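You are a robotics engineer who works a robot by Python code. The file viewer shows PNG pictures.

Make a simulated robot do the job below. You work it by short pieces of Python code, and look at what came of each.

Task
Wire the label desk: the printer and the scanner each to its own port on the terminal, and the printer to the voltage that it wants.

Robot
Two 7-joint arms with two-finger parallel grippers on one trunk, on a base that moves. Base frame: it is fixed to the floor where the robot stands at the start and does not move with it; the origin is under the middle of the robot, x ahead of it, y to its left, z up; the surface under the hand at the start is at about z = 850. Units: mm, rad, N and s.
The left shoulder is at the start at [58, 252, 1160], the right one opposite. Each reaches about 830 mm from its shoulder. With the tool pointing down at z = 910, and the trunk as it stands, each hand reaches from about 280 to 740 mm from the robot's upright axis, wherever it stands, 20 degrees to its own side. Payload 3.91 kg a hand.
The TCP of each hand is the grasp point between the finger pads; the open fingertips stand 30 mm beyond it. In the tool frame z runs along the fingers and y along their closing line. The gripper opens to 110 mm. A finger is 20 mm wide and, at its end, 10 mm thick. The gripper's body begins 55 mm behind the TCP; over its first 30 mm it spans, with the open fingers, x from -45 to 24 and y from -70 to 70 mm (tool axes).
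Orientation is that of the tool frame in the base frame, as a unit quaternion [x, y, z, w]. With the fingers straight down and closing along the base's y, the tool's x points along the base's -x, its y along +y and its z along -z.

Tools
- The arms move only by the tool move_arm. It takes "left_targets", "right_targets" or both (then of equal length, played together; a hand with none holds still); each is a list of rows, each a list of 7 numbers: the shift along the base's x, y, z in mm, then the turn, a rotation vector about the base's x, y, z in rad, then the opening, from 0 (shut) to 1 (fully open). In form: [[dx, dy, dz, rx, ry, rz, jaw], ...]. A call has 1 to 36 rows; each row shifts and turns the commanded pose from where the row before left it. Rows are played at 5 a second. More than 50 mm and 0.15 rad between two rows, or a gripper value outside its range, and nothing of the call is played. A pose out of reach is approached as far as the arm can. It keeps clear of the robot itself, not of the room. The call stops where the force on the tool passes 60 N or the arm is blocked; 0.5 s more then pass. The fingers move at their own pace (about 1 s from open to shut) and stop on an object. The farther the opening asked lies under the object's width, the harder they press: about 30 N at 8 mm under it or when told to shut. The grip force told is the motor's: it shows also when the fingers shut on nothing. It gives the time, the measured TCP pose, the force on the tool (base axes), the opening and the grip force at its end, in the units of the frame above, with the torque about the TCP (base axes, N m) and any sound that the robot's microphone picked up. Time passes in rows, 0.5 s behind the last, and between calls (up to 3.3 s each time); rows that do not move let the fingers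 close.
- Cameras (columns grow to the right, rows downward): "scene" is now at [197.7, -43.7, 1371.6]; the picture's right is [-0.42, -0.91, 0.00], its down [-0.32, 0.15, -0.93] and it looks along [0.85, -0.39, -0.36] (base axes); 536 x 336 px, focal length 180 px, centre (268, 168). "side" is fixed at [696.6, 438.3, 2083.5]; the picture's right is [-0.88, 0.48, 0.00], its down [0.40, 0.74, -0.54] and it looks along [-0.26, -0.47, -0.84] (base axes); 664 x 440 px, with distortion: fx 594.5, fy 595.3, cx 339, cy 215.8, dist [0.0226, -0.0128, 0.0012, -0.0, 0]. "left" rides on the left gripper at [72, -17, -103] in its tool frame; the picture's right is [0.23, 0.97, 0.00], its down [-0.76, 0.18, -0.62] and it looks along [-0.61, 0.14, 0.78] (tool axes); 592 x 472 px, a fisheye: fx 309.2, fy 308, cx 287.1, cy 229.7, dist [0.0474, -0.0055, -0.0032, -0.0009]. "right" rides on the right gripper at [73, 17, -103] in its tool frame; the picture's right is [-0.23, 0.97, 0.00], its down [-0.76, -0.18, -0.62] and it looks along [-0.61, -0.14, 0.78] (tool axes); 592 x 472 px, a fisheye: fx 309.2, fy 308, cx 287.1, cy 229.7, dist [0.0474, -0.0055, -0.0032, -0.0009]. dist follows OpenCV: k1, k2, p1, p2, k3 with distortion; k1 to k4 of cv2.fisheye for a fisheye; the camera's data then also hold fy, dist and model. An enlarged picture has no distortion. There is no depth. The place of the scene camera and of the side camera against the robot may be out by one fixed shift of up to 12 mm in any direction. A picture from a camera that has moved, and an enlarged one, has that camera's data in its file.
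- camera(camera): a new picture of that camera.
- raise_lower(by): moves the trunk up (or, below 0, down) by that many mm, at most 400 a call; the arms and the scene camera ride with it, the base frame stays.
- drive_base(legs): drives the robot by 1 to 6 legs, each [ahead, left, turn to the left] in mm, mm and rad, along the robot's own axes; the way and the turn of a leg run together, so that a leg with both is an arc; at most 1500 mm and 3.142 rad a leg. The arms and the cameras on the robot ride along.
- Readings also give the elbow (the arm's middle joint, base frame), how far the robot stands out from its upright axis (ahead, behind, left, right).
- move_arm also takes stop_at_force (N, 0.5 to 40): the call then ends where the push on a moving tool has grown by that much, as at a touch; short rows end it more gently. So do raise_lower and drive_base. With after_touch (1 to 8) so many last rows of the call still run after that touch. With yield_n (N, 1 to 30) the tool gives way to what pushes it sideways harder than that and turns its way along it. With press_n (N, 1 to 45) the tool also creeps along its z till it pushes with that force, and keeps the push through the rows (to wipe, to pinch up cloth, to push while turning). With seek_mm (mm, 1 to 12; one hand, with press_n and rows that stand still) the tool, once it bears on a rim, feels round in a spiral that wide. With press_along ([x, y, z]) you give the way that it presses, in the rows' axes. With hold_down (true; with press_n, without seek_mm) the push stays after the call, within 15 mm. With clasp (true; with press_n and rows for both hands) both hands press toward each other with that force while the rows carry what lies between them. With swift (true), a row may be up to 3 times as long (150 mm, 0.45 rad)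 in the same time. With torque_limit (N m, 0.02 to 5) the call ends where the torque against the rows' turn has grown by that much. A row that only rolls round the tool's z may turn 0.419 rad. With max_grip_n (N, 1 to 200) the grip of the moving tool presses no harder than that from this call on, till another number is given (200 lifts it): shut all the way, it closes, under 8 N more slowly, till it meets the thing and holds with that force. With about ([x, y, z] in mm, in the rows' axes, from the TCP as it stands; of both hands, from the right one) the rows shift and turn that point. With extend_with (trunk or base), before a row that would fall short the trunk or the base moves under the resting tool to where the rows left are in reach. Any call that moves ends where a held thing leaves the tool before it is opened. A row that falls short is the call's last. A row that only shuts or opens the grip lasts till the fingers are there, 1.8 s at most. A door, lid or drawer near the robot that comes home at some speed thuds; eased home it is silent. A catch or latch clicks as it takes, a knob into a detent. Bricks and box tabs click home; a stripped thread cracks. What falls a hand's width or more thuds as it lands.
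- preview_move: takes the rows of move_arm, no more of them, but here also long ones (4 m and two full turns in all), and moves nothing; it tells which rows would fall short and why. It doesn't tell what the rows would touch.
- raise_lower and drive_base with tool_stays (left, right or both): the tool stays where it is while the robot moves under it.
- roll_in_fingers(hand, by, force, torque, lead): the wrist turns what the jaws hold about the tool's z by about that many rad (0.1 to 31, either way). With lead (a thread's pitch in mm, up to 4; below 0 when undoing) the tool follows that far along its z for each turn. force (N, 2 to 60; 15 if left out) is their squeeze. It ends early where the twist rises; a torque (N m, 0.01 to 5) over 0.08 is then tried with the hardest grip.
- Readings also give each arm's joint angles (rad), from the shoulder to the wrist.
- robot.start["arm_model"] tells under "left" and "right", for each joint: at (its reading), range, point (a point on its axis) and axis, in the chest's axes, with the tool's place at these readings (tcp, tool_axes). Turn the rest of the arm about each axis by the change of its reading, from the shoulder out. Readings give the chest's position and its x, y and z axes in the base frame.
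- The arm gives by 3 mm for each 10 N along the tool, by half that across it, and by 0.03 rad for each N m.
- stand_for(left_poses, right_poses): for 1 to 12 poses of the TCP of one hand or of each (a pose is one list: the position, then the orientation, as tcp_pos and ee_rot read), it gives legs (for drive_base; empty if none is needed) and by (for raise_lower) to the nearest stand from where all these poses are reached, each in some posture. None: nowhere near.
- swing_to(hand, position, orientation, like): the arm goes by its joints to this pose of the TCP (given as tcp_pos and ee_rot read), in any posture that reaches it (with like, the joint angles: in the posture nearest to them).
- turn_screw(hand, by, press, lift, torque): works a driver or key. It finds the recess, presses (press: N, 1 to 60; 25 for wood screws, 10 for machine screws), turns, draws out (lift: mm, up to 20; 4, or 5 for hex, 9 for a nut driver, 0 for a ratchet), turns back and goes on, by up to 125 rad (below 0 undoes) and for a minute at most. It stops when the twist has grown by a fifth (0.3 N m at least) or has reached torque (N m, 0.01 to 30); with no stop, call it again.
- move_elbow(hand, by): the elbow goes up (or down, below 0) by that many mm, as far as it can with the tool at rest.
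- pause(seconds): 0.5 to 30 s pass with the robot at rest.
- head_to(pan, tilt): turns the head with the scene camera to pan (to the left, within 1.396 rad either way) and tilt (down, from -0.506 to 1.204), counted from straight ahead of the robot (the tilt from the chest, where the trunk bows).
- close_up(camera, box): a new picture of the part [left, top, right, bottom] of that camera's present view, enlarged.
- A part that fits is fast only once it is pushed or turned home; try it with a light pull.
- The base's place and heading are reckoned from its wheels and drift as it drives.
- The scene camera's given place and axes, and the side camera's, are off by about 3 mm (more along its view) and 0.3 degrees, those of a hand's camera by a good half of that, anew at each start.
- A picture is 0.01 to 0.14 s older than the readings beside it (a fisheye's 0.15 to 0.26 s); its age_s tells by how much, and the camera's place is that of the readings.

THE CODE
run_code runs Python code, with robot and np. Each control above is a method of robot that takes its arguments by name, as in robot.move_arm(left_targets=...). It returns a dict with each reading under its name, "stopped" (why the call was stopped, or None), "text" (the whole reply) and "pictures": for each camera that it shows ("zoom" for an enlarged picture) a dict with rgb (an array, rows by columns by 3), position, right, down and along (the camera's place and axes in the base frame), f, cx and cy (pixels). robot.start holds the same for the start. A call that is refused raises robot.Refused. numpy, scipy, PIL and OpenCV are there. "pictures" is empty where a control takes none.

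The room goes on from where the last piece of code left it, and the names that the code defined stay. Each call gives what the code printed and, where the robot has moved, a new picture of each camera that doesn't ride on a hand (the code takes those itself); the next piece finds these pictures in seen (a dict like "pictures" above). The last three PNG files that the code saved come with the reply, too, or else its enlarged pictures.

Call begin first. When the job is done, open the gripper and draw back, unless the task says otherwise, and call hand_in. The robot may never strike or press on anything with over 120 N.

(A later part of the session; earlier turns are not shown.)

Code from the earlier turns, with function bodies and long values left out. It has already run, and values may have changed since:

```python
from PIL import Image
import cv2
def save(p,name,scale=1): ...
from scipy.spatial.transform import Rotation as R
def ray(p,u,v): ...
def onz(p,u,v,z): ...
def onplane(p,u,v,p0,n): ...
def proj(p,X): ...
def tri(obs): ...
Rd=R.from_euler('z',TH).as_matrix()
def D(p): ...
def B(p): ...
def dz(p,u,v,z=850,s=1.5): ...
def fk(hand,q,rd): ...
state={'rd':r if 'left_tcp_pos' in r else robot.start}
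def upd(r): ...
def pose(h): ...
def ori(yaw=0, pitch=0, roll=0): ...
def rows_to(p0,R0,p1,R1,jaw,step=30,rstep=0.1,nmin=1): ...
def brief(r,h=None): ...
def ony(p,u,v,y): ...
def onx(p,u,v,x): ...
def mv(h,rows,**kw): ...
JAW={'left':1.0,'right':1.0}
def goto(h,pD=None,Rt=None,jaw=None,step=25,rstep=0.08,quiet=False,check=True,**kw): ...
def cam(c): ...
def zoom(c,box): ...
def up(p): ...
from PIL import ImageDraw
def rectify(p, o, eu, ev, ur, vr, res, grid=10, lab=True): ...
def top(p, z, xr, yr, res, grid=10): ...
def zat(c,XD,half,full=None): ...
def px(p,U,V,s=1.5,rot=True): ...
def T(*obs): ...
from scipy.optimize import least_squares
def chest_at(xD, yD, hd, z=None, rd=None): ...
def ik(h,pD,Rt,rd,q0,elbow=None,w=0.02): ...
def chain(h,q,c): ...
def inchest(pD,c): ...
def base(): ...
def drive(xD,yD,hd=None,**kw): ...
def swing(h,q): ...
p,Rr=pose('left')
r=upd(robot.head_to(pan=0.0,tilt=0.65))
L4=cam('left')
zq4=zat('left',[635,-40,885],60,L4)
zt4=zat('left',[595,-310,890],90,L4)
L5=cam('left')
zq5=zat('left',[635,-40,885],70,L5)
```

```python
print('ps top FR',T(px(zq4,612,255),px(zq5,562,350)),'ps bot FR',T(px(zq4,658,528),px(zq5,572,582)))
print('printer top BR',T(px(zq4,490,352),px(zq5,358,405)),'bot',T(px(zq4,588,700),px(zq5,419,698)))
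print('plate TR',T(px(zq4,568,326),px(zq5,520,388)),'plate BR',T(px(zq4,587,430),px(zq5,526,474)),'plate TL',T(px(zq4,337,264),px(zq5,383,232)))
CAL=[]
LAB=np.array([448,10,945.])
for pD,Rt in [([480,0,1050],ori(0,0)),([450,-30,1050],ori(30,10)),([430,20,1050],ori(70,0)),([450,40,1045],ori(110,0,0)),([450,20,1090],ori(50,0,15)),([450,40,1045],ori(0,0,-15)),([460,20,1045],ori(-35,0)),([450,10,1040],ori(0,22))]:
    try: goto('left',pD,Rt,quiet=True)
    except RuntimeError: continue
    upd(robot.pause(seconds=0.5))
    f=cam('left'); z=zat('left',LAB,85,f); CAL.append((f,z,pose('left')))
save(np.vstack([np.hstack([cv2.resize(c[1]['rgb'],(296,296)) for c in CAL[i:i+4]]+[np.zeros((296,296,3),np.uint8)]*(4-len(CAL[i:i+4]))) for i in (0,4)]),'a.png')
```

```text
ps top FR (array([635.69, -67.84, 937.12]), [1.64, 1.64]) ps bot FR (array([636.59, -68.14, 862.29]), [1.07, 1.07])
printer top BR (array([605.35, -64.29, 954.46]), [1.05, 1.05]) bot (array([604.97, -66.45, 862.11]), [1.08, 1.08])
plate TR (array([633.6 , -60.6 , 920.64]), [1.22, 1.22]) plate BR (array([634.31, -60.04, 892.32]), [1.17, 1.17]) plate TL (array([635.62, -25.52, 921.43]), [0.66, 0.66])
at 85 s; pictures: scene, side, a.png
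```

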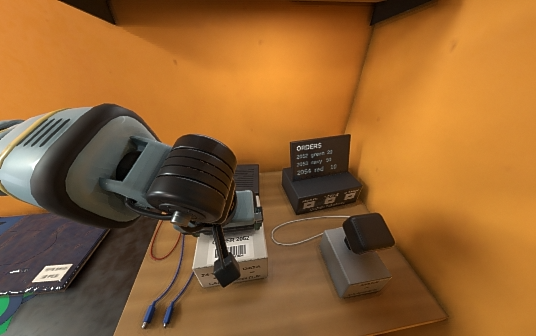

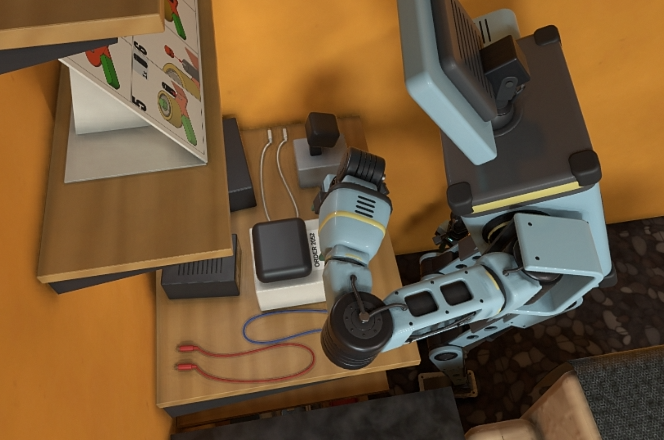

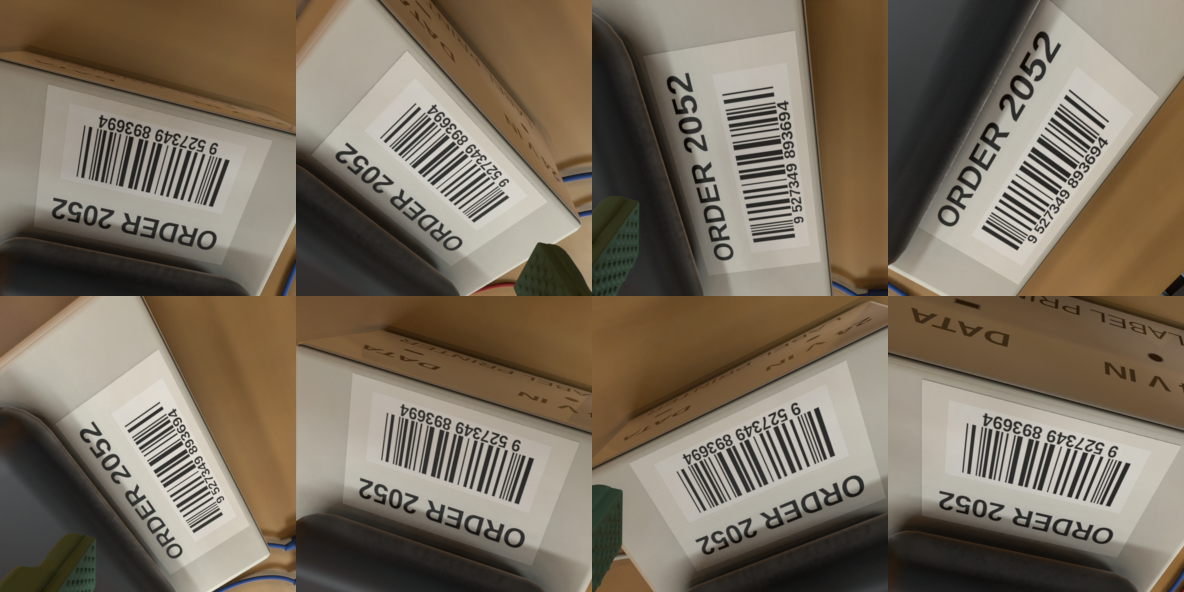

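```python
XR=(405,490);YR=(-55,75);RES=5;ZL=950
def rect_pts(uv):  # rectified px -> desk point
    nu=int((YR[1]-YR[0])*RES); nv=int((XR[1]-XR[0])*RES)
    return np.stack([XR[1]-uv[:,1]/(nv-1)*(XR[1]-XR[0]),YR[1]-uv[:,0]/(nu-1)*(YR[1]-YR[0]),np.full(len(uv),ZL)],1)
G=[cv2.cvtColor(top(c[1],ZL,XR,YR,RES,0),cv2.COLOR_RGB2GRAY) for c in CAL]
sift=cv2.SIFT_create(); k0,d0=sift.detectAndCompute(G[0],None)
# template region in view 0
mask=np.zeros_like(G[0]); 
Hs=[np.eye(3)]
for g in G[1:]:
    k,d=sift.detectAndCompute(g,None)
    m=[a for a,b in cv2.BFMatcher().knnMatch(d0,d,k=2) if a.distance<0.75*b.distance]
    P0=np.float32([k0[a.queryIdx].pt for a in m]);P1=np.float32([k[a.trainIdx].pt for a in m])
    H,inl=cv2.findHomography(P0,P1,cv2.RANSAC,1.2); Hs.append(H); print(len(m),inl.sum(),P0[inl[:,0]>0].min(0),P0[inl[:,0]>0].max(0))
gp=np.float32([[u,v] for u in (170,320,470) for v in (110,210,310)])
OB=[]
for c,H in zip(CAL,Hs):
    uv=cv2.perspectiveTransform(gp[None],H)[0]
    OB.append(proj(c[1],rect_pts(uv)@Rd.T))
def corr(p,x):
    q=dict(p); M=np.stack([p['right'],p['down'],p['along']],1)
    q['position']=np.array(p['position'])+M@x[:3]
    M2=M@R.from_rotvec(x[3:6]).as_matrix()
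    q['right'],q['down'],q['along']=M2[:,0],M2[:,1],M2[:,2]; return q
P0=rect_pts(gp)
def res(x):
    P=np.c_[x[7:].reshape(-1,2),np.full(len(gp),x[6])]@Rd.T
    return np.concatenate([(proj(corr(c[1],x),P)-o).ravel() for c,o in zip(CAL,OB)]+[x[:3]/1.5*3,x[3:6]/0.004*3])
x0=np.r_[np.zeros(6),ZL,P0[:,:2].ravel()]
s_=least_squares(res,x0,x_scale=np.r_[np.ones(3),np.ones(3)*.003,np.ones(19)])
print(s_.x[:3],np.degrees(s_.x[3:6]),s_.x[6],'rms',np.sqrt(np.mean(res(x0)[:-6]**2)),np.sqrt(np.mean(s_.fun[:-6]**2)), 'f',CAL[0][1]['f'])
print(s_.fun[:-6].reshape(len(CAL),-1,2).mean(1))
for c in CAL:
    p,Rr=c[2]; M=np.stack([c[0]['right'],c[0]['down'],c[0]['along']],1)
    print(Rr.inv().apply(c[0]['position']-p),(Rr.inv().as_matrix()@M).ravel().round(4).tolist())
save(np.vstack([np.hstack(G[:2]),np.hstack(G[2:4])]),'a.png')
```

```text
280 256 [75.01 70.88] [513.74 311.09]
284 256 [119.92  70.88] [513.74 325.38]
276 248 [119.92  70.88] [513.74 311.09]
264 238 [75.01 70.88] [513.74 311.09]
291 265 [119.92  70.88] [513.74 311.09]
282 259 [119.92  70.88] [538.32 325.38]
291 267 [75.01 56.53] [538.32 311.09]
[-2.99  0.94 -1.78] [-0.19 -0.52  0.45] 952.1587371421879 rms 9.980233728509566 1.7548587466871355 f 814.9
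[[ 2.32  2.18]
 [-2.19  1.71]
 [ 1.15  1.92]
 [ 1.63 -0.74]
 [-0.66 -0.94]
 [-1.89  1.05]
 [ 0.85 -2.56]
 [-1.5  -2.4 ]]
[  72.54  -16.59 -103.8 ] [0.2292, -0.7608, -0.6072, 0.9733, 0.18, 0.142, 0.0012, -0.6235, 0.7817]
[  74.24  -15.22 -103.04] [0.2271, -0.7616, -0.6069, 0.9739, 0.1775, 0.1416, -0.0, -0.6234, 0.782]
[  73.31  -17.29 -103.4 ] [0.2274, -0.762, -0.6065, 0.9738, 0.1778, 0.1417, -0.0002, -0.6228, 0.7824]
[  72.83  -15.88 -103.89] [0.2289, -0.7604, -0.6078, 0.9734, 0.1801, 0.1412, 0.002, -0.624, 0.7814]
[  72.17  -15.24 -103.75] [0.2255, -0.7604, -0.6093, 0.9743, 0.1747, 0.1425, -0.002, -0.6256, 0.7801]
[  74.7   -16.58 -104.63] [0.2248, -0.7619, -0.6075, 0.9744, 0.1754, 0.1407, -0.0007, -0.6236, 0.7818]
[  72.62  -17.09 -103.28] [0.2276, -0.7624, -0.6057, 0.9737, 0.1761, 0.1442, -0.0033, -0.6226, 0.7824]
[  71.85  -15.94 -102.81] [0.2267, -0.7621, -0.6064, 0.9739, 0.1785, 0.1398, 0.0017, -0.6223, 0.7827]
at 85 s; pictures: a.png
```

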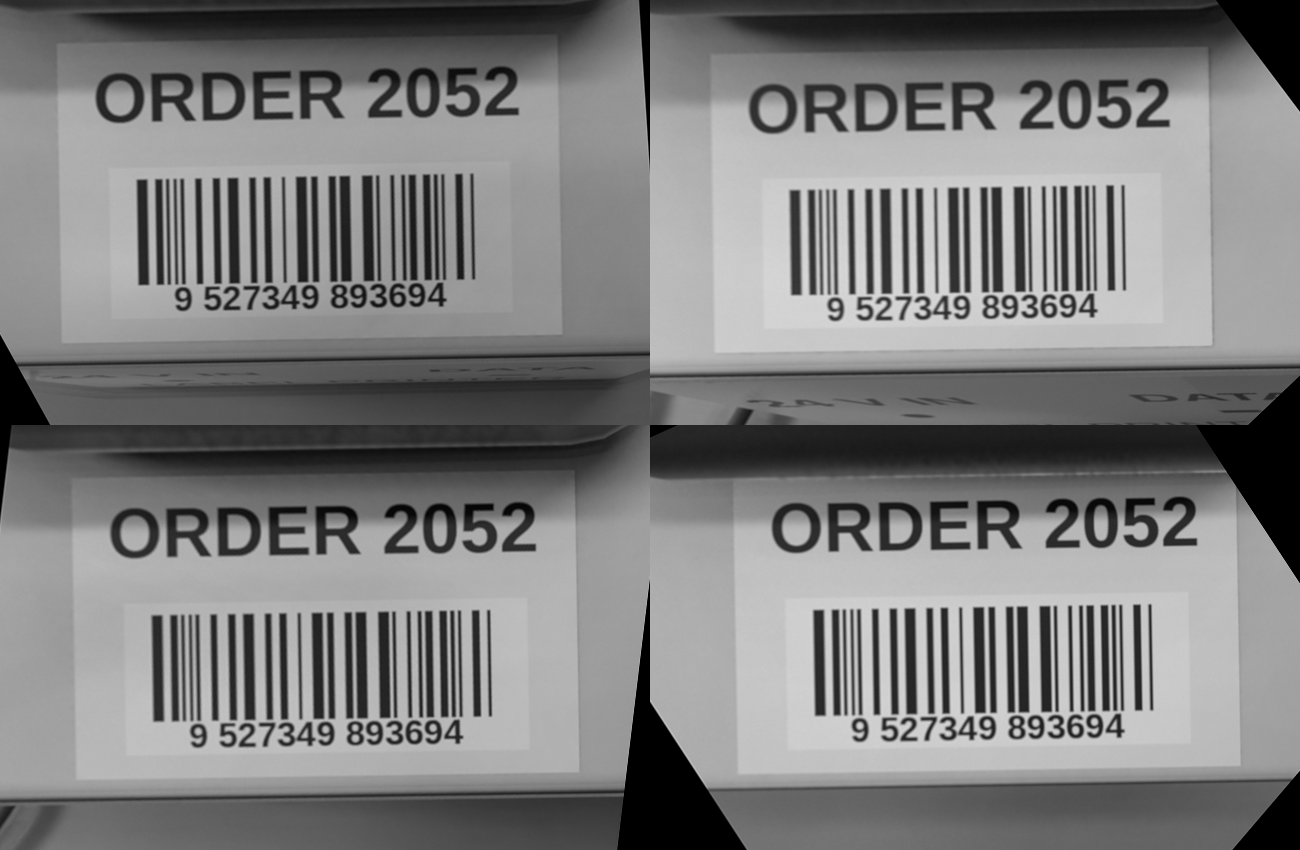

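```python
XC=s_.x[:6].copy()
Ms=[c[2][1].inv().as_matrix()@np.stack([c[0]['right'],c[0]['down'],c[0]['along']],1) for c in CAL]
RTC=R.from_matrix(Ms).mean().as_matrix()   # nominal camera axes in tool
PTC=np.mean([c[2][1].inv().apply(c[0]['position']-c[2][0]) for c in CAL],0)
PTC=np.array([72.4,-16.6,-103.3])
def finish(p,c):
    if c!='left': return p
    M=np.stack([p['right'],p['down'],p['along']],1); 
    q=corr(p,XC)
    if 'dist' in p:   # full picture carries the true optical axes
        Rt=M@RTC.T; q['tR']=Rt; q['tp']=np.array(p['position'])-Rt@PTC; state['tpose']=(q['tp'],Rt)
    else:
        q['tp'],q['tR']=state['tpose']
    return q
def cam(c): return finish(robot.camera(camera=c)['pictures'][c],c)
def zoom(c,box): return finish(robot.close_up(camera=c,box=[int(b) for b in box])['pictures']['zoom'],c)
def tool2D(p,X): return D(p['tp']+p['tR']@np.array(X,float))
def D2tool(p,X): return p['tR'].T@(B(X)-p['tp'])
def mark(p,ptsD,s=1.5,rot=True,col=(255,0,0),im=None):
    if im is None:
        im=Image.fromarray(up(p) if rot else p['rgb']); im=im.resize((int(im.width*s),int(im.height*s)),Image.LANCZOS)
    d=ImageDraw.Draw(im); H,W=p['rgb'].shape[:2]
    for X in ptsD:
        u,v=proj(p,B(X))[0]
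        if rot: u=W-1-u; v=H-1-v
        U=(u+.5)*s-.5;V=(v+.5)*s-.5
        d.line([(U-6,V),(U+6,V)],fill=col); d.line([(U,V-6),(U,V+6)],fill=col)
    return im
goto('left',[400,40,1060],ori(0,0),quiet=True)
FT=[]
for j,n in [(0.55,'a.png'),(0.12,'b.png'),(0.0,'c.png')]:
    r=mv('left',[[0,0,0,0,0,0,j]]); JAW['left']=j; g=r['left_finger_gap']; print(g)
    f=cam('left'); z=zat('left',tool2D(f,[0,0,20]),100,f); FT.append((z,g))
    mark(z,[tool2D(z,[x,y,30]) for x in (-10,10) for y in (-g/2,g/2)]+[tool2D(z,[10,y,0]) for y in (-g/2,g/2)]).save(n)
```

```text
60.5
13.5
0.2
at 88 s; pictures: scene, side, a.png, b.png, c.png
```

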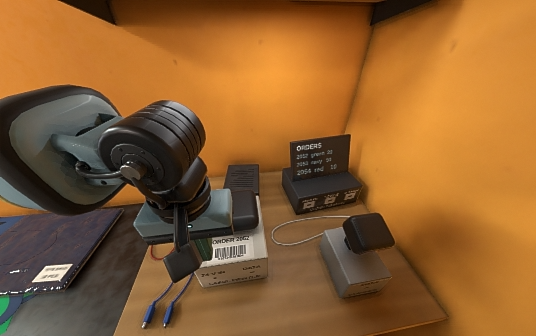

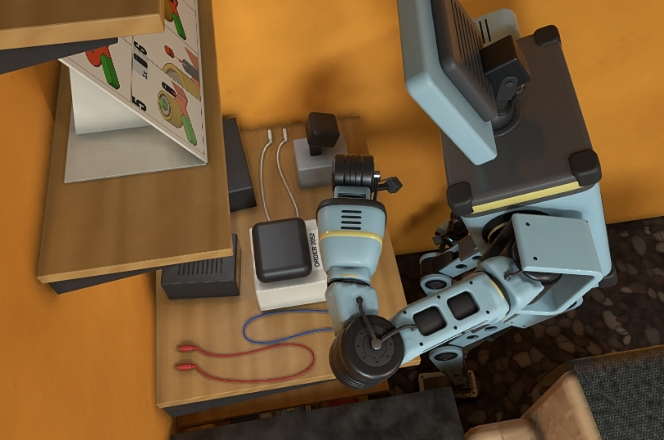

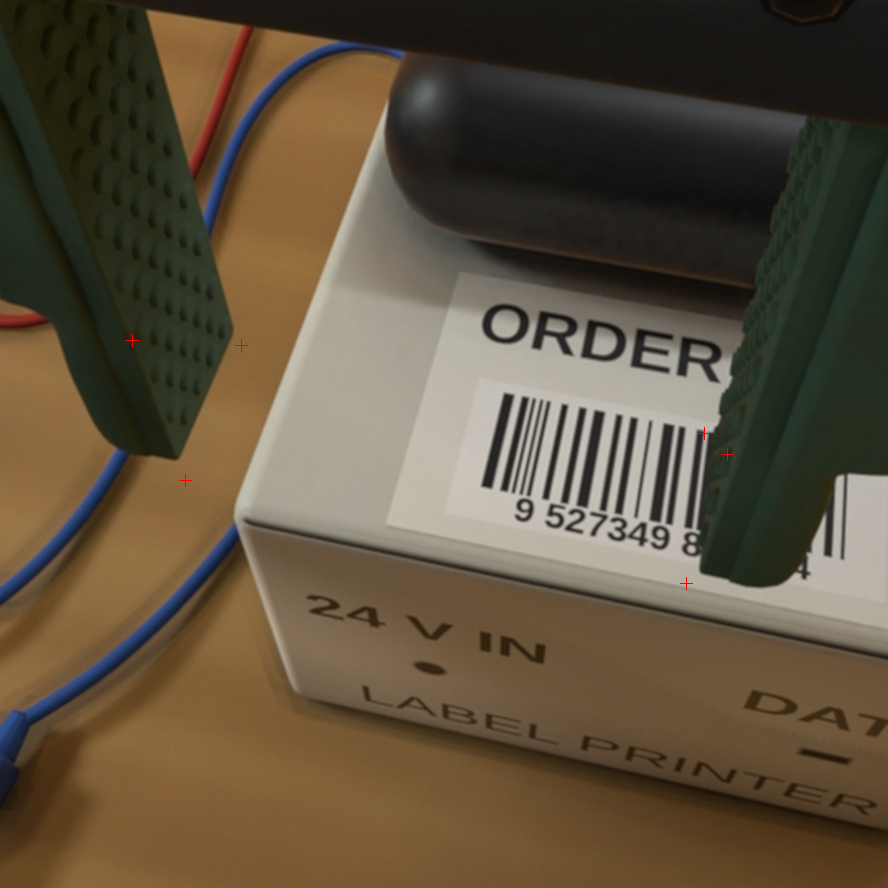

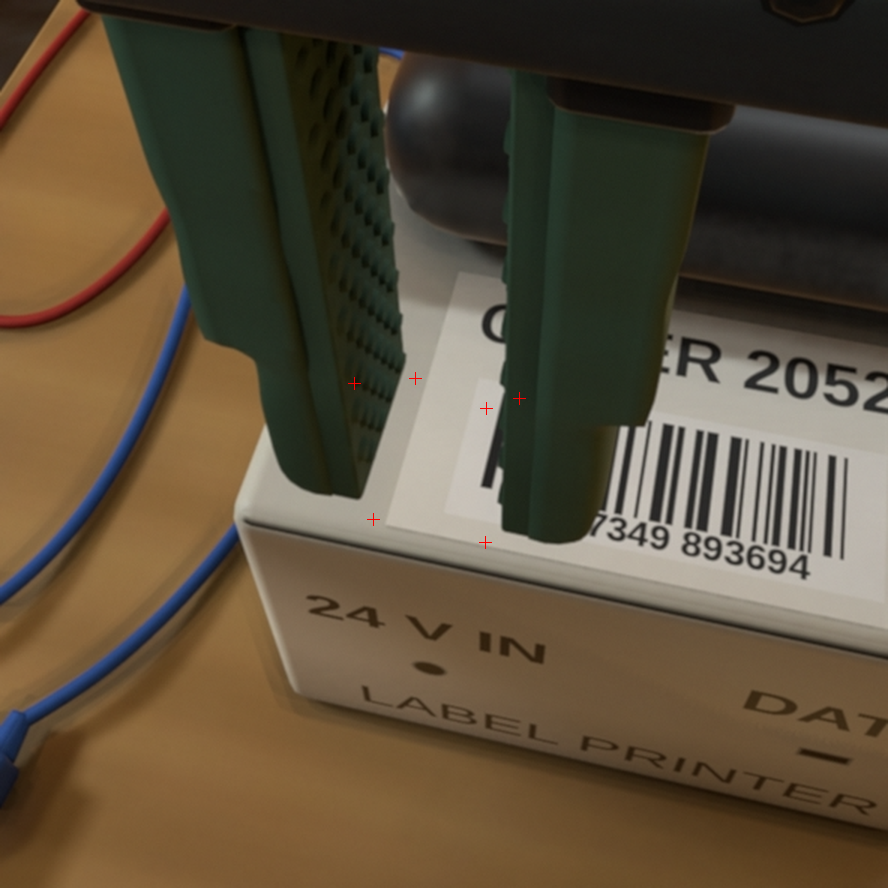

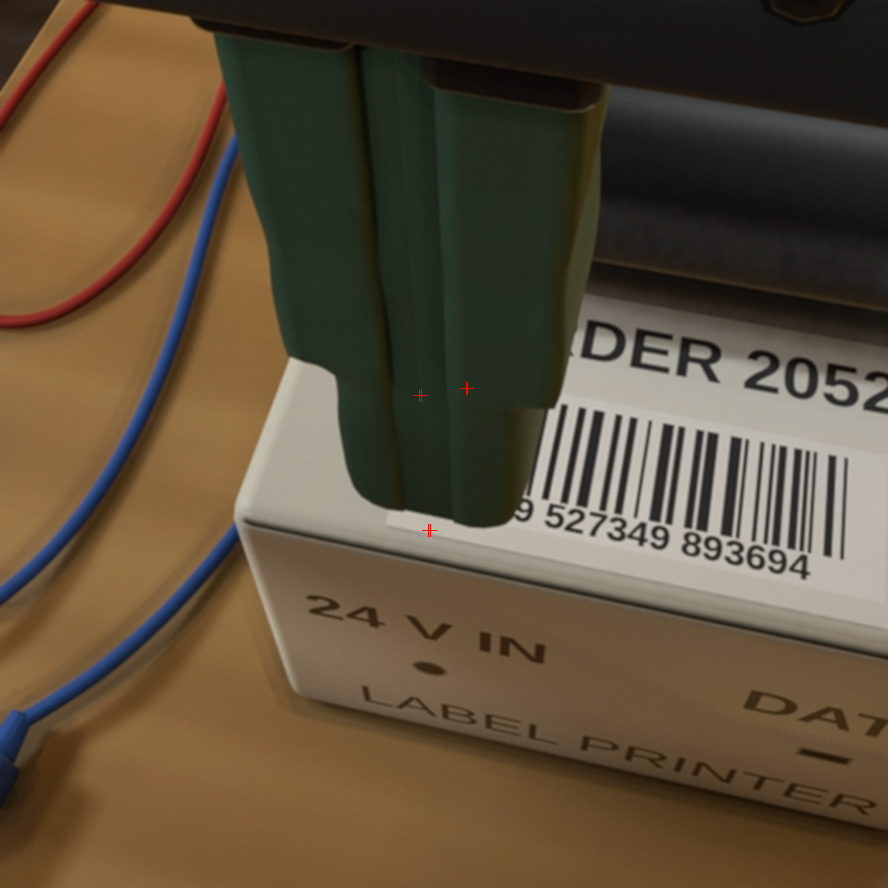

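```python
def tri_tool(obs):
    A=np.zeros((3,3));b=np.zeros(3);rs=[]
    for (p,u,v),sh in obs:
        o,d=ray(p,u,v); o=p['tR'].T@(o-p['tp'])-np.array(sh); d=p['tR'].T@d
        M=np.eye(3)-np.outer(d,d);A+=M;b+=M@o;rs.append((o,M))
    X=np.linalg.solve(A,b); return X,[round(float(np.linalg.norm(M@(X-o))),2) for o,M in rs]
za,zb_=FT[0][0],FT[1][0]
print('L near',tri_tool([(px(za,178,459),[0,30.25,0]),(px(zb_,361,498),[0,6.7,0])]))
print('L far',tri_tool([(px(za,233,331),[0,30.25,0]),(px(zb_,404,355),[0,6.7,0])]))
print('R near',tri_tool([(px(za,701,572),[0,-30.25,0]),(px(zb_,503,530),[0,-6.7,0])]))
print('cam in tool',za['tR'].T@(za['position']-za['tp']))
goto('left',[345,60,1000],ori(0,0),quiet=True)
goto('left',[345,60,895],ori(0,0))
r=mv('left',[[0,0,-2,0,0,0,0]]*12,stop_at_force=3); brief(r,'left')
f=cam('left'); print('cam-tcp',D(f['tp']))
r=mv('left',[[0,0,10,0,0,0,0]]*2); brief(r,'left')
```

```text
L near (array([ 7.48,  2.21, 30.22]), [0.16, 0.16])
L far (array([-12.58,   2.16,  30.01]), [0.56, 0.56])
R near (array([ 8.61, -1.61, 29.01]), [0.23, 0.23])
cam in tool [  72.07  -19.61 -105.27]
left tcpD [346.61  61.06 892.6 ] F_D [0.19 0.06 0.1 ] gap 0.2 gf 23.9 elbowD [ 427.04  352.21 1115.5 ] q [1.868, 0.641, -1.731, 2.41, -1.815, 1.496, -1.216]
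  | left joints allow a turn about the tool's z of: [1.745, -4.363]
left tcpD [346.77  60.59 880.9 ] F_D [0.22 0.6  0.2 ] gap 0.2 gf 23.4 elbowD [ 425.61  356.06 1113.5 ] q [1.843, 0.637, -1.768, 2.396, -1.864, 1.471, -1.218]
STOPPED stopped in row 10 (left hand): the force on the tool changed by as much as was asked; the commanded pose now lies on the row's line, as far along as the tool got
  | left joints allow a turn about the tool's z of: [1.92, -4.363]
  | stopped in row 10 (left hand): the force on the tool changed by as much as was asked; the commanded pose now lies on the row's line, as far along as the tool got
cam-tcp [345.43  60.49 881.57]
left tcpD [345.76  60.46 901.1 ] F_D [-0.16 -0.16  0.5 ] gap 0.2 gf 23.3 elbowD [ 429.68  357.14 1122.3 ] q [1.88, 0.639, -1.726, 2.417, -1.799, 1.497, -1.21]
  | left joints allow a turn about the tool's z of: [1.745, -4.363]
at 94 s; pictures: scene, side
```

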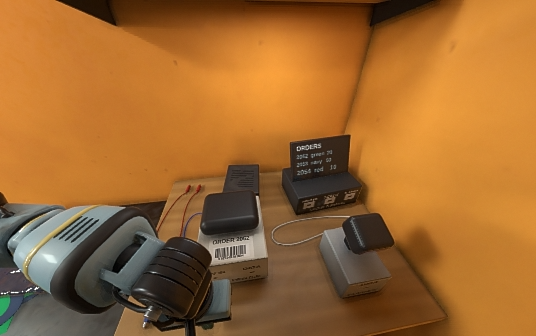

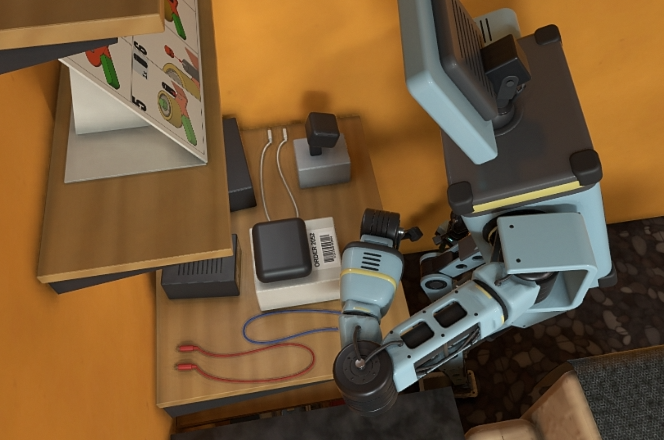

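```python
ZT=850.5; FX=-2.3
goto('left',[350,100,1000],ori(0,0),quiet=True)
goto('left',[370,170,1000],ori(100,0),jaw=0.5,quiet=True)
goto('left',[370,172,930],ori(180,0))
def look(XD,half=60):
    f=cam('left'); return f,zat('left',XD,half,f)
f,z=look([375,172,858],75); save(up(z),'a.png',1.5)
save(top(z,ZT+14,(340,420),(130,210),10),'b.png')
```

```text
PREVIEW: left hand would fall short: row 10 (row 10: joint 4 at its end (1 is at the shoulder); short by 5.0 mm and 0.087 rad; the last pose is in reach with the trunk moved by 50.0 mm; with extend_with the robot looks for a place from which the rows are in reach)
Traceback (most recent call last):
  File "code33", line 4, in <module>
    goto('left',[370,170,1000],ori(100,0),jaw=0.5,quiet=True)
    ~~~~^^^^^^^^^^^^^^^^^^^^^^^^^^^^^^^^^^^^^^^^^^^^^^^^^^^^^
  File "code8", line 17, in goto
    print('PREVIEW:',pv['text']); raise RuntimeError('would fall short')
                                  ^^^^^^^^^^^^^^^^^^^^^^^^^^^^^^^^^^^^^^
RuntimeError: would fall short
at 96 s; pictures: scene, side
```

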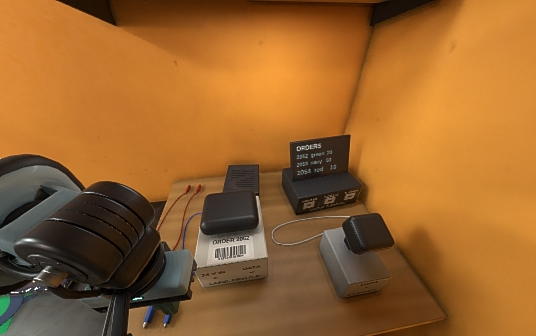

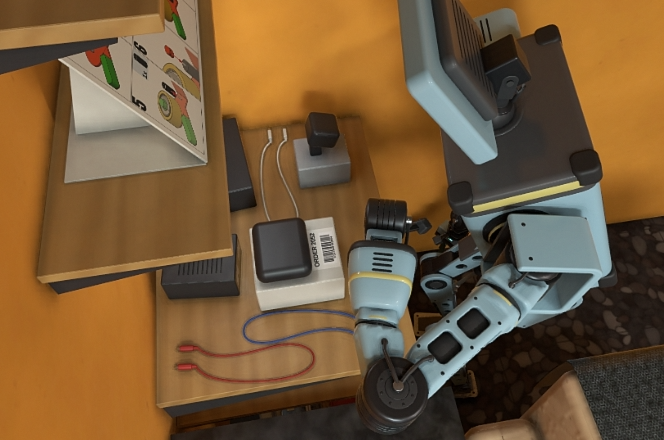

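```python
drive(-22,-20,-7.7)
goto('left',[365,170,1000],ori(100,0),jaw=0.5,quiet=True)
goto('left',[365,172,1000],ori(180,0),quiet=True)
goto('left',[370,172,930],ori(180,0))
def look(XD,half=60):
    f=cam('left'); return f,zat('left',XD,half,f)
f,z=look([375,172,858],75); save(up(z),'a.png',1.5)
save(top(z,ZT+14,(340,420),(130,210),10),'b.png')
```

```text
base [-22.6 -19.7  -7.9] stands [377.0, 281.0, 536.0, 326.0]
left tcpD [295.07  98.91 999.3 ] F_D [ 0.1  -0.92  0.4 ] gap 0.2 gf 23.1 elbowD [ 348.58  406.32 1182.8 ] q [2.082, 0.806, -1.527, 2.506, -1.457, 1.583, -1.304]
right tcpD [ -33.99 -257.92  352.1 ] F_D [-0.19 -0.38 -0.7 ] gap 21.5 gf 0.1 elbowD [-109.28 -263.08  849.3 ] q [0.0, 0.003, -0.009, 0.651, -2.053, 0.098, -1.841]
left tcpD [369.96 172.22 927.9 ] F_D [0.18 0.7  0.2 ] gap 55.3 gf 0.1 elbowD [ 293.78  467.57 1153.7 ] q [1.976, 1.061, -1.698, 2.337, -1.684, 1.477, 1.41]
  | left joints allow a turn about the tool's z of: [4.363, -1.571]
at 107 s; pictures: scene, side, a.png, b.png
```

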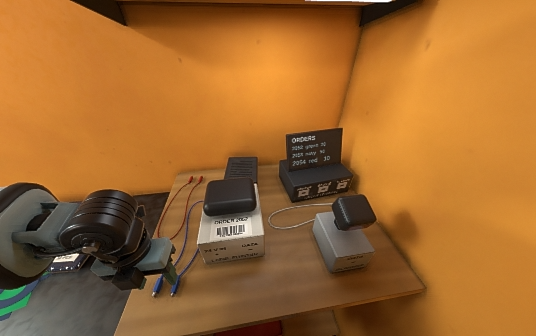

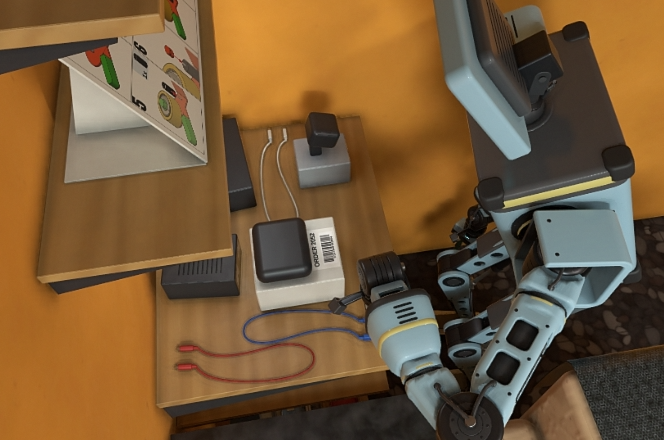

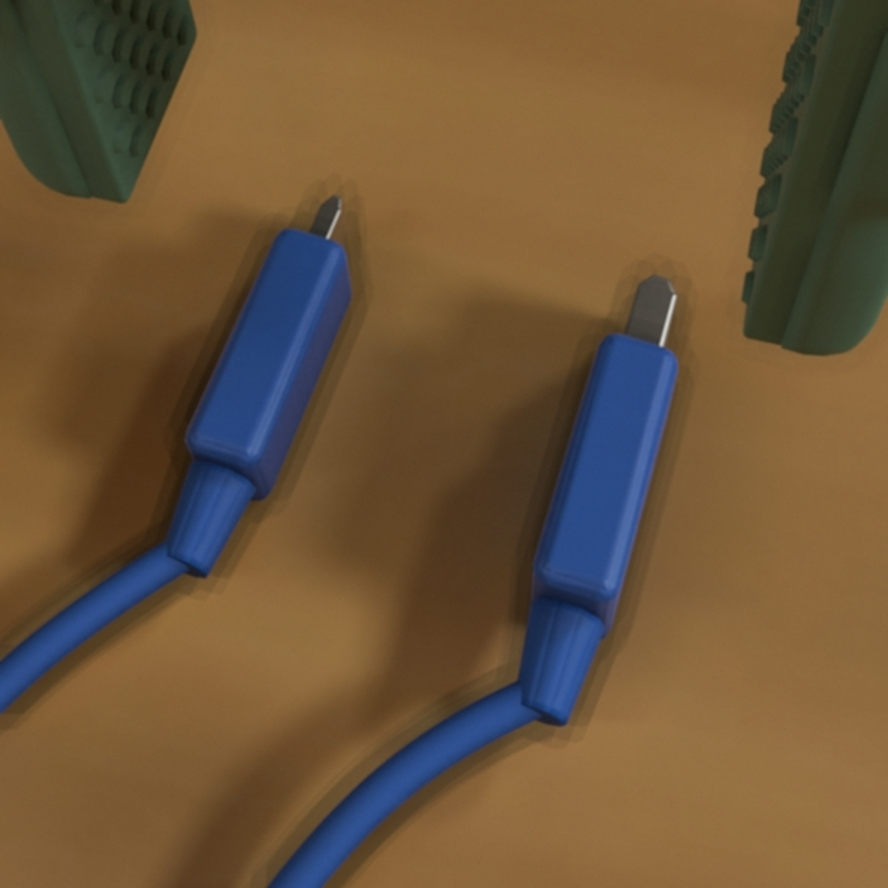

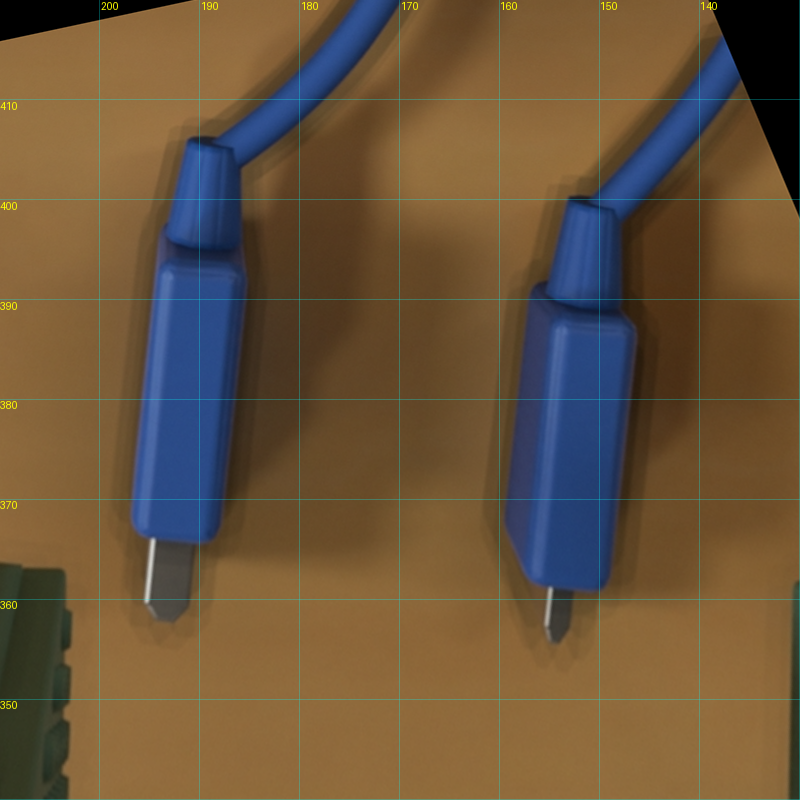

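```python
def tcpc():
    f=cam('left'); return D(f['tp']),R.from_matrix(f['tR']),f
def fine(pD,Rt=None,tol=0.5,n=3,jaw=None,**kw):
    # bring the camera-derived TCP to pD by small relative steps
    for i in range(n):
        p,Rc,f=tcpc(); dp=B(np.array(pD,float)-p); rv=np.zeros(3) if Rt is None else (Rt*Rc.inv()).as_rotvec()
        if np.linalg.norm(dp)<tol and np.linalg.norm(rv)<0.006: return p
        k=int(max(1,np.ceil(np.linalg.norm(dp)/12),np.ceil(np.linalg.norm(rv)/0.06)))
        r=mv('left',[[*map(float,dp/k),*map(float,rv/k),JAW['left']]]*k+[[0,0,0,0,0,0,JAW['left']]],**kw)
        if r['stopped']: brief(r,'left'); break
    return tcpc()[0]
def rel(steps,jaw=None,**kw):
    if jaw is not None: JAW['left']=jaw
    r=mv('left',[[*map(float,B(s[:3])),*(map(float,B(s[3:6])) if len(s)>3 else (0,0,0)),float(JAW['left'])] for s in steps],**kw); return r
rel([[0,0,0]],jaw=0.02)
print(fine([379,171.7,905],ori(174.4,0)))
print(fine([379,171.7,ZT+30+11],ori(174.4,0),stop_at_force=4))
f,z=look([378,172,858],75); save(up(z),'a.png',1.2)
r=rel([[0.3,3.5,0],[0.2,2.2,1.3],[0.2,2.2,1.0],[0.2,2.4,0.5],[0.2,2.4,0.2],[0.2,2.4,-0.3],[0.2,2.4,-0.5],[0,0,0]],stop_at_force=5); brief(r,'left')
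r=rel([[-1,-8,3],[-0.5,-8,3]])
f,z=look([378,180,858],85); save(up(z),'b.png',1.2)
```

```text
[379.35 171.75 905.51]
[376.85 170.16 891.16]
left tcpD [379.64 188.11 893.3 ] F_D [0.16 0.16 0.5 ] gap 3.5 gf 0.0 elbowD [ 283.83  475.05 1140.  ] q [1.929, 1.094, -1.759, 2.285, -1.765, 1.401, 1.25]
  | left joints allow a turn about the tool's z of: [4.189, -1.745]
at 115 s; pictures: scene, side, a.png, b.png
```

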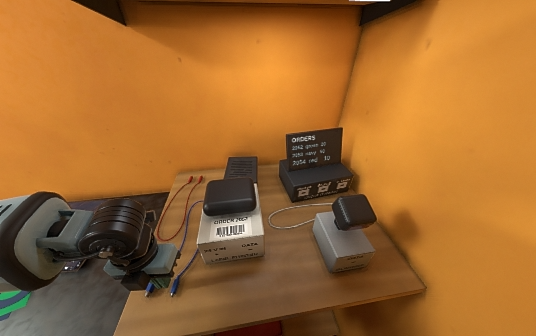

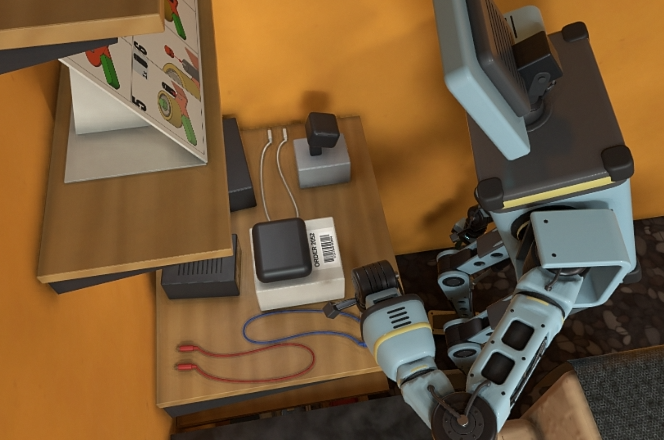

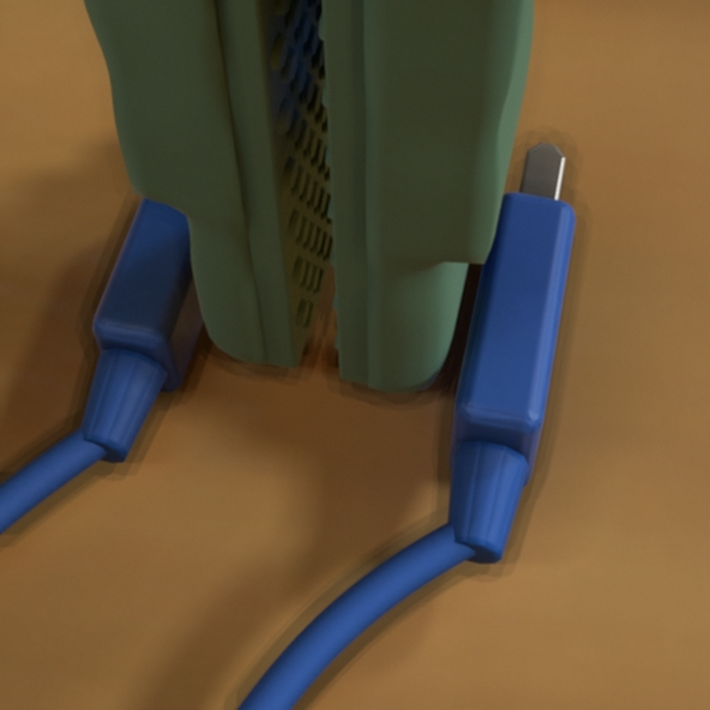

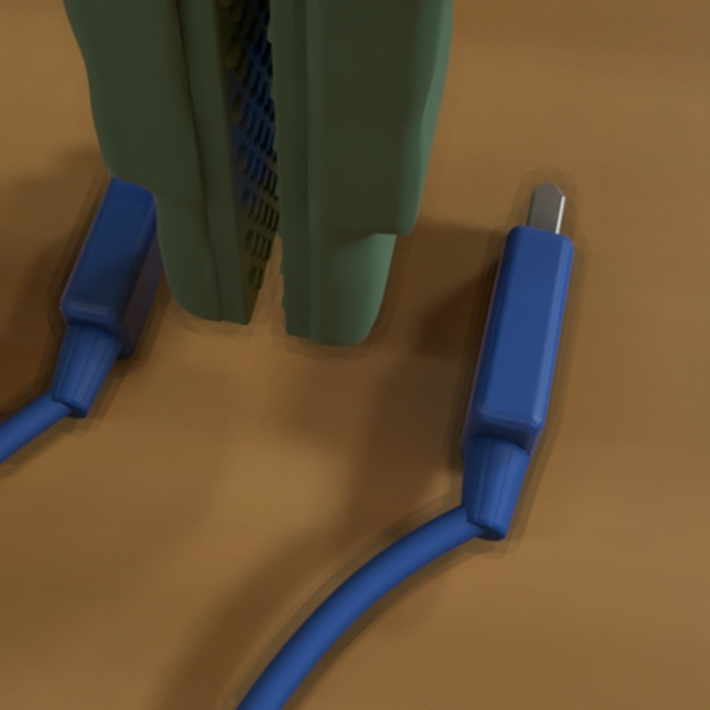

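```python
save(top(z,ZT+16,(340,420),(130,220),9),'a.png')
p,_,_=tcpc(); print(p)
pa=D(onz(*px(z,508,415,1.2),ZT+16.5)); pb=D(onz(*px(z,540,238,1.2),ZT+16.5)); print(pa,pb)
ya=(pa[1]+pb[1])/2
print(fine([379,ya-4.3-15,ZT+30+12],ori(174.4,0)))
r=rel([[0.3,3,0],[0.2,2.2,1.3],[0.2,2.2,1.0],[0.2,2.4,0.5],[0.2,2.4,0.2],[0,0,0]]); print(tcpc()[0])
f,z=look([378,ya,858],70); save(up(z),'b.png',1.2)
r=rel([[0.2,2.4,-0.3],[0.2,2.4,-0.5],[0.2,2.4,-0.5],[0,0,0]]); print(tcpc()[0])
f,z=look([378,ya,858],70); save(up(z),'c.png',1.2)
```

```text
[377.77 171.59 899.73]
[392.12 201.09 867.  ] [366.54 204.95 867.  ]
[380.03 183.69 892.88]
[379.11 197.41 895.96]
[381.35 204.7  896.46]
at 119 s; pictures: scene, side, a.png, b.png, c.png
```

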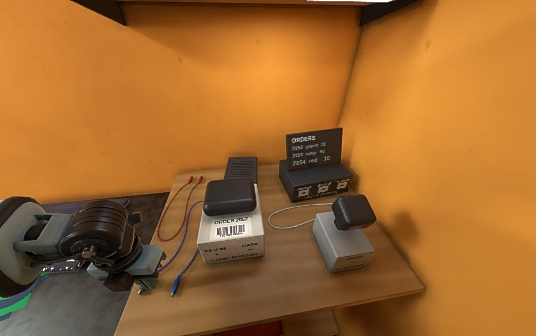

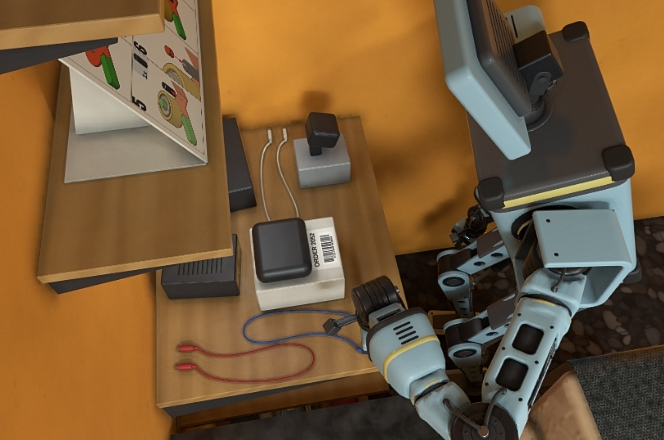

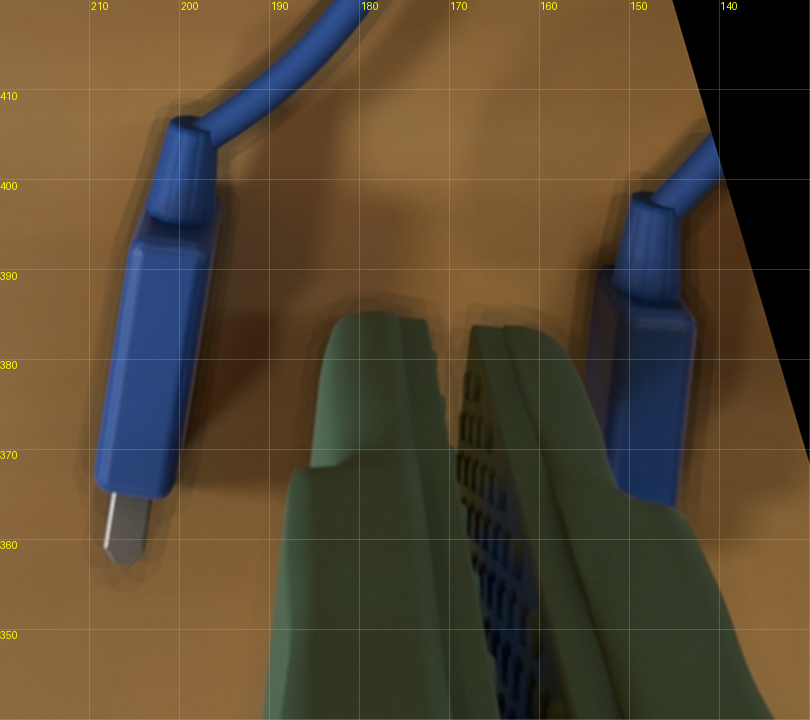

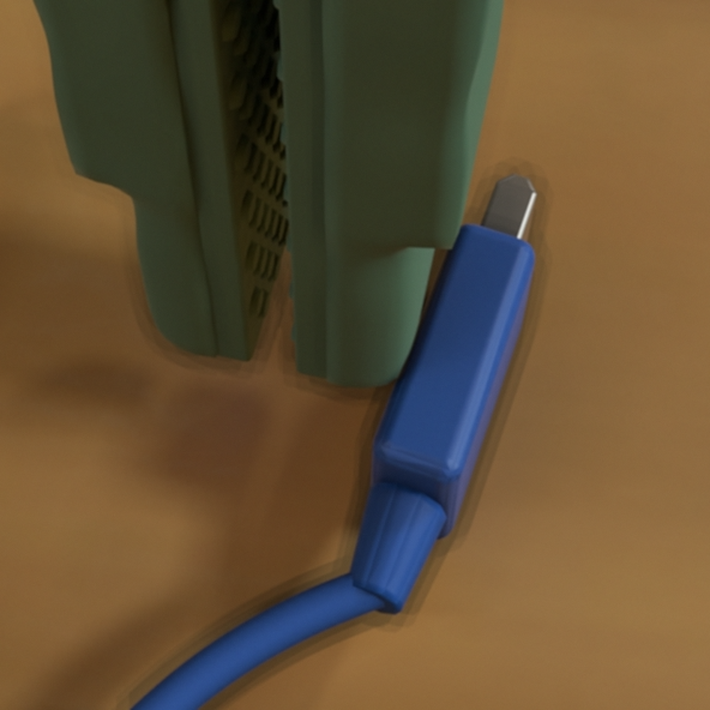

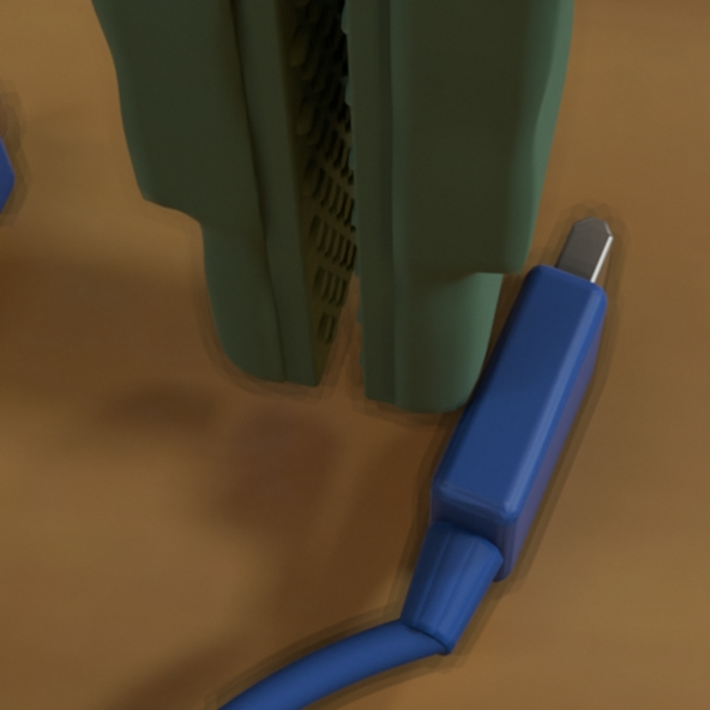

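```python
rel([[0,-6,6],[0,0,20]])
goto('left',[378,210,925],ori(170,0),jaw=0.3,quiet=True)
f,z=look([380,218,858],70); save(up(z),'a.png',1.2)
save(top(z,ZT+16,(340,420),(170,260),9),'b.png')
```

```text
at 121 s; pictures: scene, side, a.png, b.png
```

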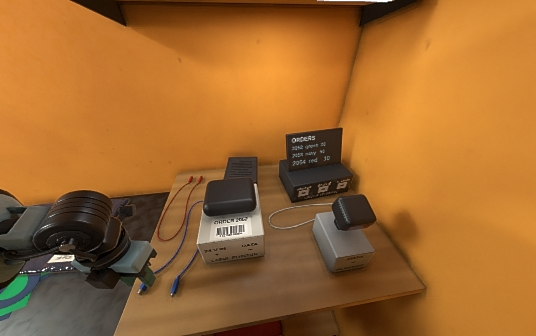

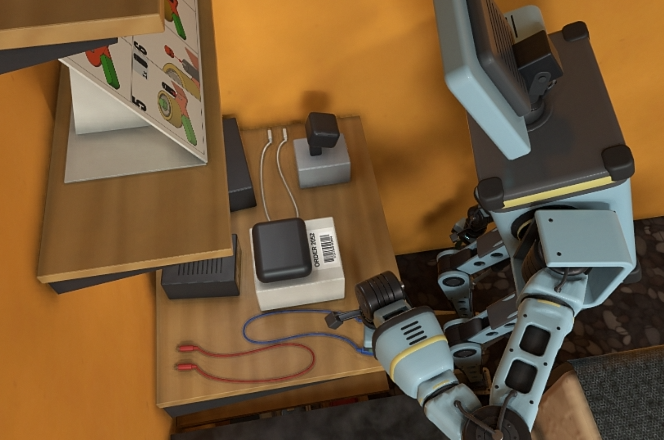

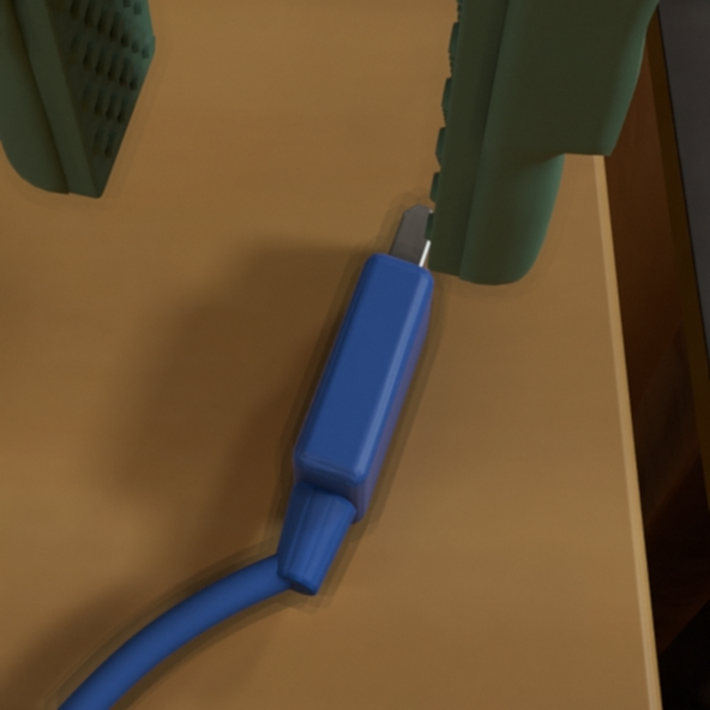

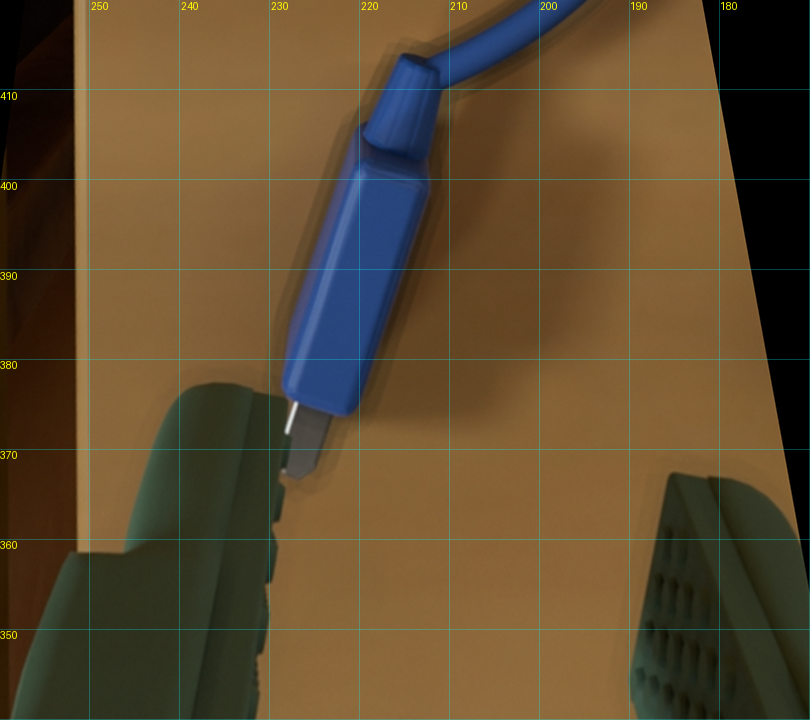

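```python
def tool_target(PD,Rt,local):  # TCP (desk) such that tool point 'local' is at PD
    return np.array(PD,float)-D(Rt.apply(local))
Rg=ori(162.2,0)
tp=tool_target([387.7,220.5,ZT+5],Rg,[FX,0.3,30])
print(fine(tp+[0,0,20],Rg)); print(fine(tp,Rg,tol=1.0,n=2),tp)
r=rel([[0,0,0]],jaw=0.0); brief(r,'left')
rel([[0,0,10]]*3+[[0,-10,0]]*2)
f,z=look(tool2D(cam('left'),[10,0,27]),110); save(up(z),'a.png',1.2)
def rot_about(axisD,ang,ptool,n=None,shift=(0,0,0),**kw):
    p,Rc=pose('left'); ab=Rc.apply(ptool); a=B(axisD); a=a/np.linalg.norm(a); ang=np.radians(ang)
    n=n or int(np.ceil(abs(ang)/0.08))
    rows=[[*map(float,B(shift)/n),*map(float,a*ang/n),float(JAW['left'])]]*n
    return mv('left',rows,about=[float(x) for x in ab],**kw)
ax=[np.cos(np.radians(162.2)),np.sin(np.radians(162.2)),0]
r=rot_about(ax,45,[FX,0,26]); brief(r,'left')
f,z=look(tool2D(cam('left'),[10,0,27]),110); save(up(z),'b.png',1.2)
save(zoom('side',[230,290,430,400]),'c.png',1.3)
```

```text
[390.23 219.81 905.18]
[390.19 221.03 885.82] [389.98 220.08 885.5 ]
left tcpD [390.89 220.08 885.7 ] F_D [ 0.29 -0.22 -0.8 ] gap 8.0 gf 29.9 elbowD [ 263.9   494.65 1144.1 ] q [1.925, 1.182, -1.78, 2.243, -1.765, 1.374, 0.904]
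  | left joints allow a turn about the tool's z of: [3.84, -2.094]
left tcpD [397.91 219.63 909.2 ] F_D [-0.19  0.57 -0.2 ] gap 8.0 gf 29.4 elbowD [ 203.39  527.21 1132.  ] q [1.714, 1.377, -1.614, 1.957, -0.922, 1.07, 0.096]
  | left joints allow a turn about the tool's z of: [3.142, -2.967]
at 128 s; pictures: scene, side, a.png, b.png, c.png
```

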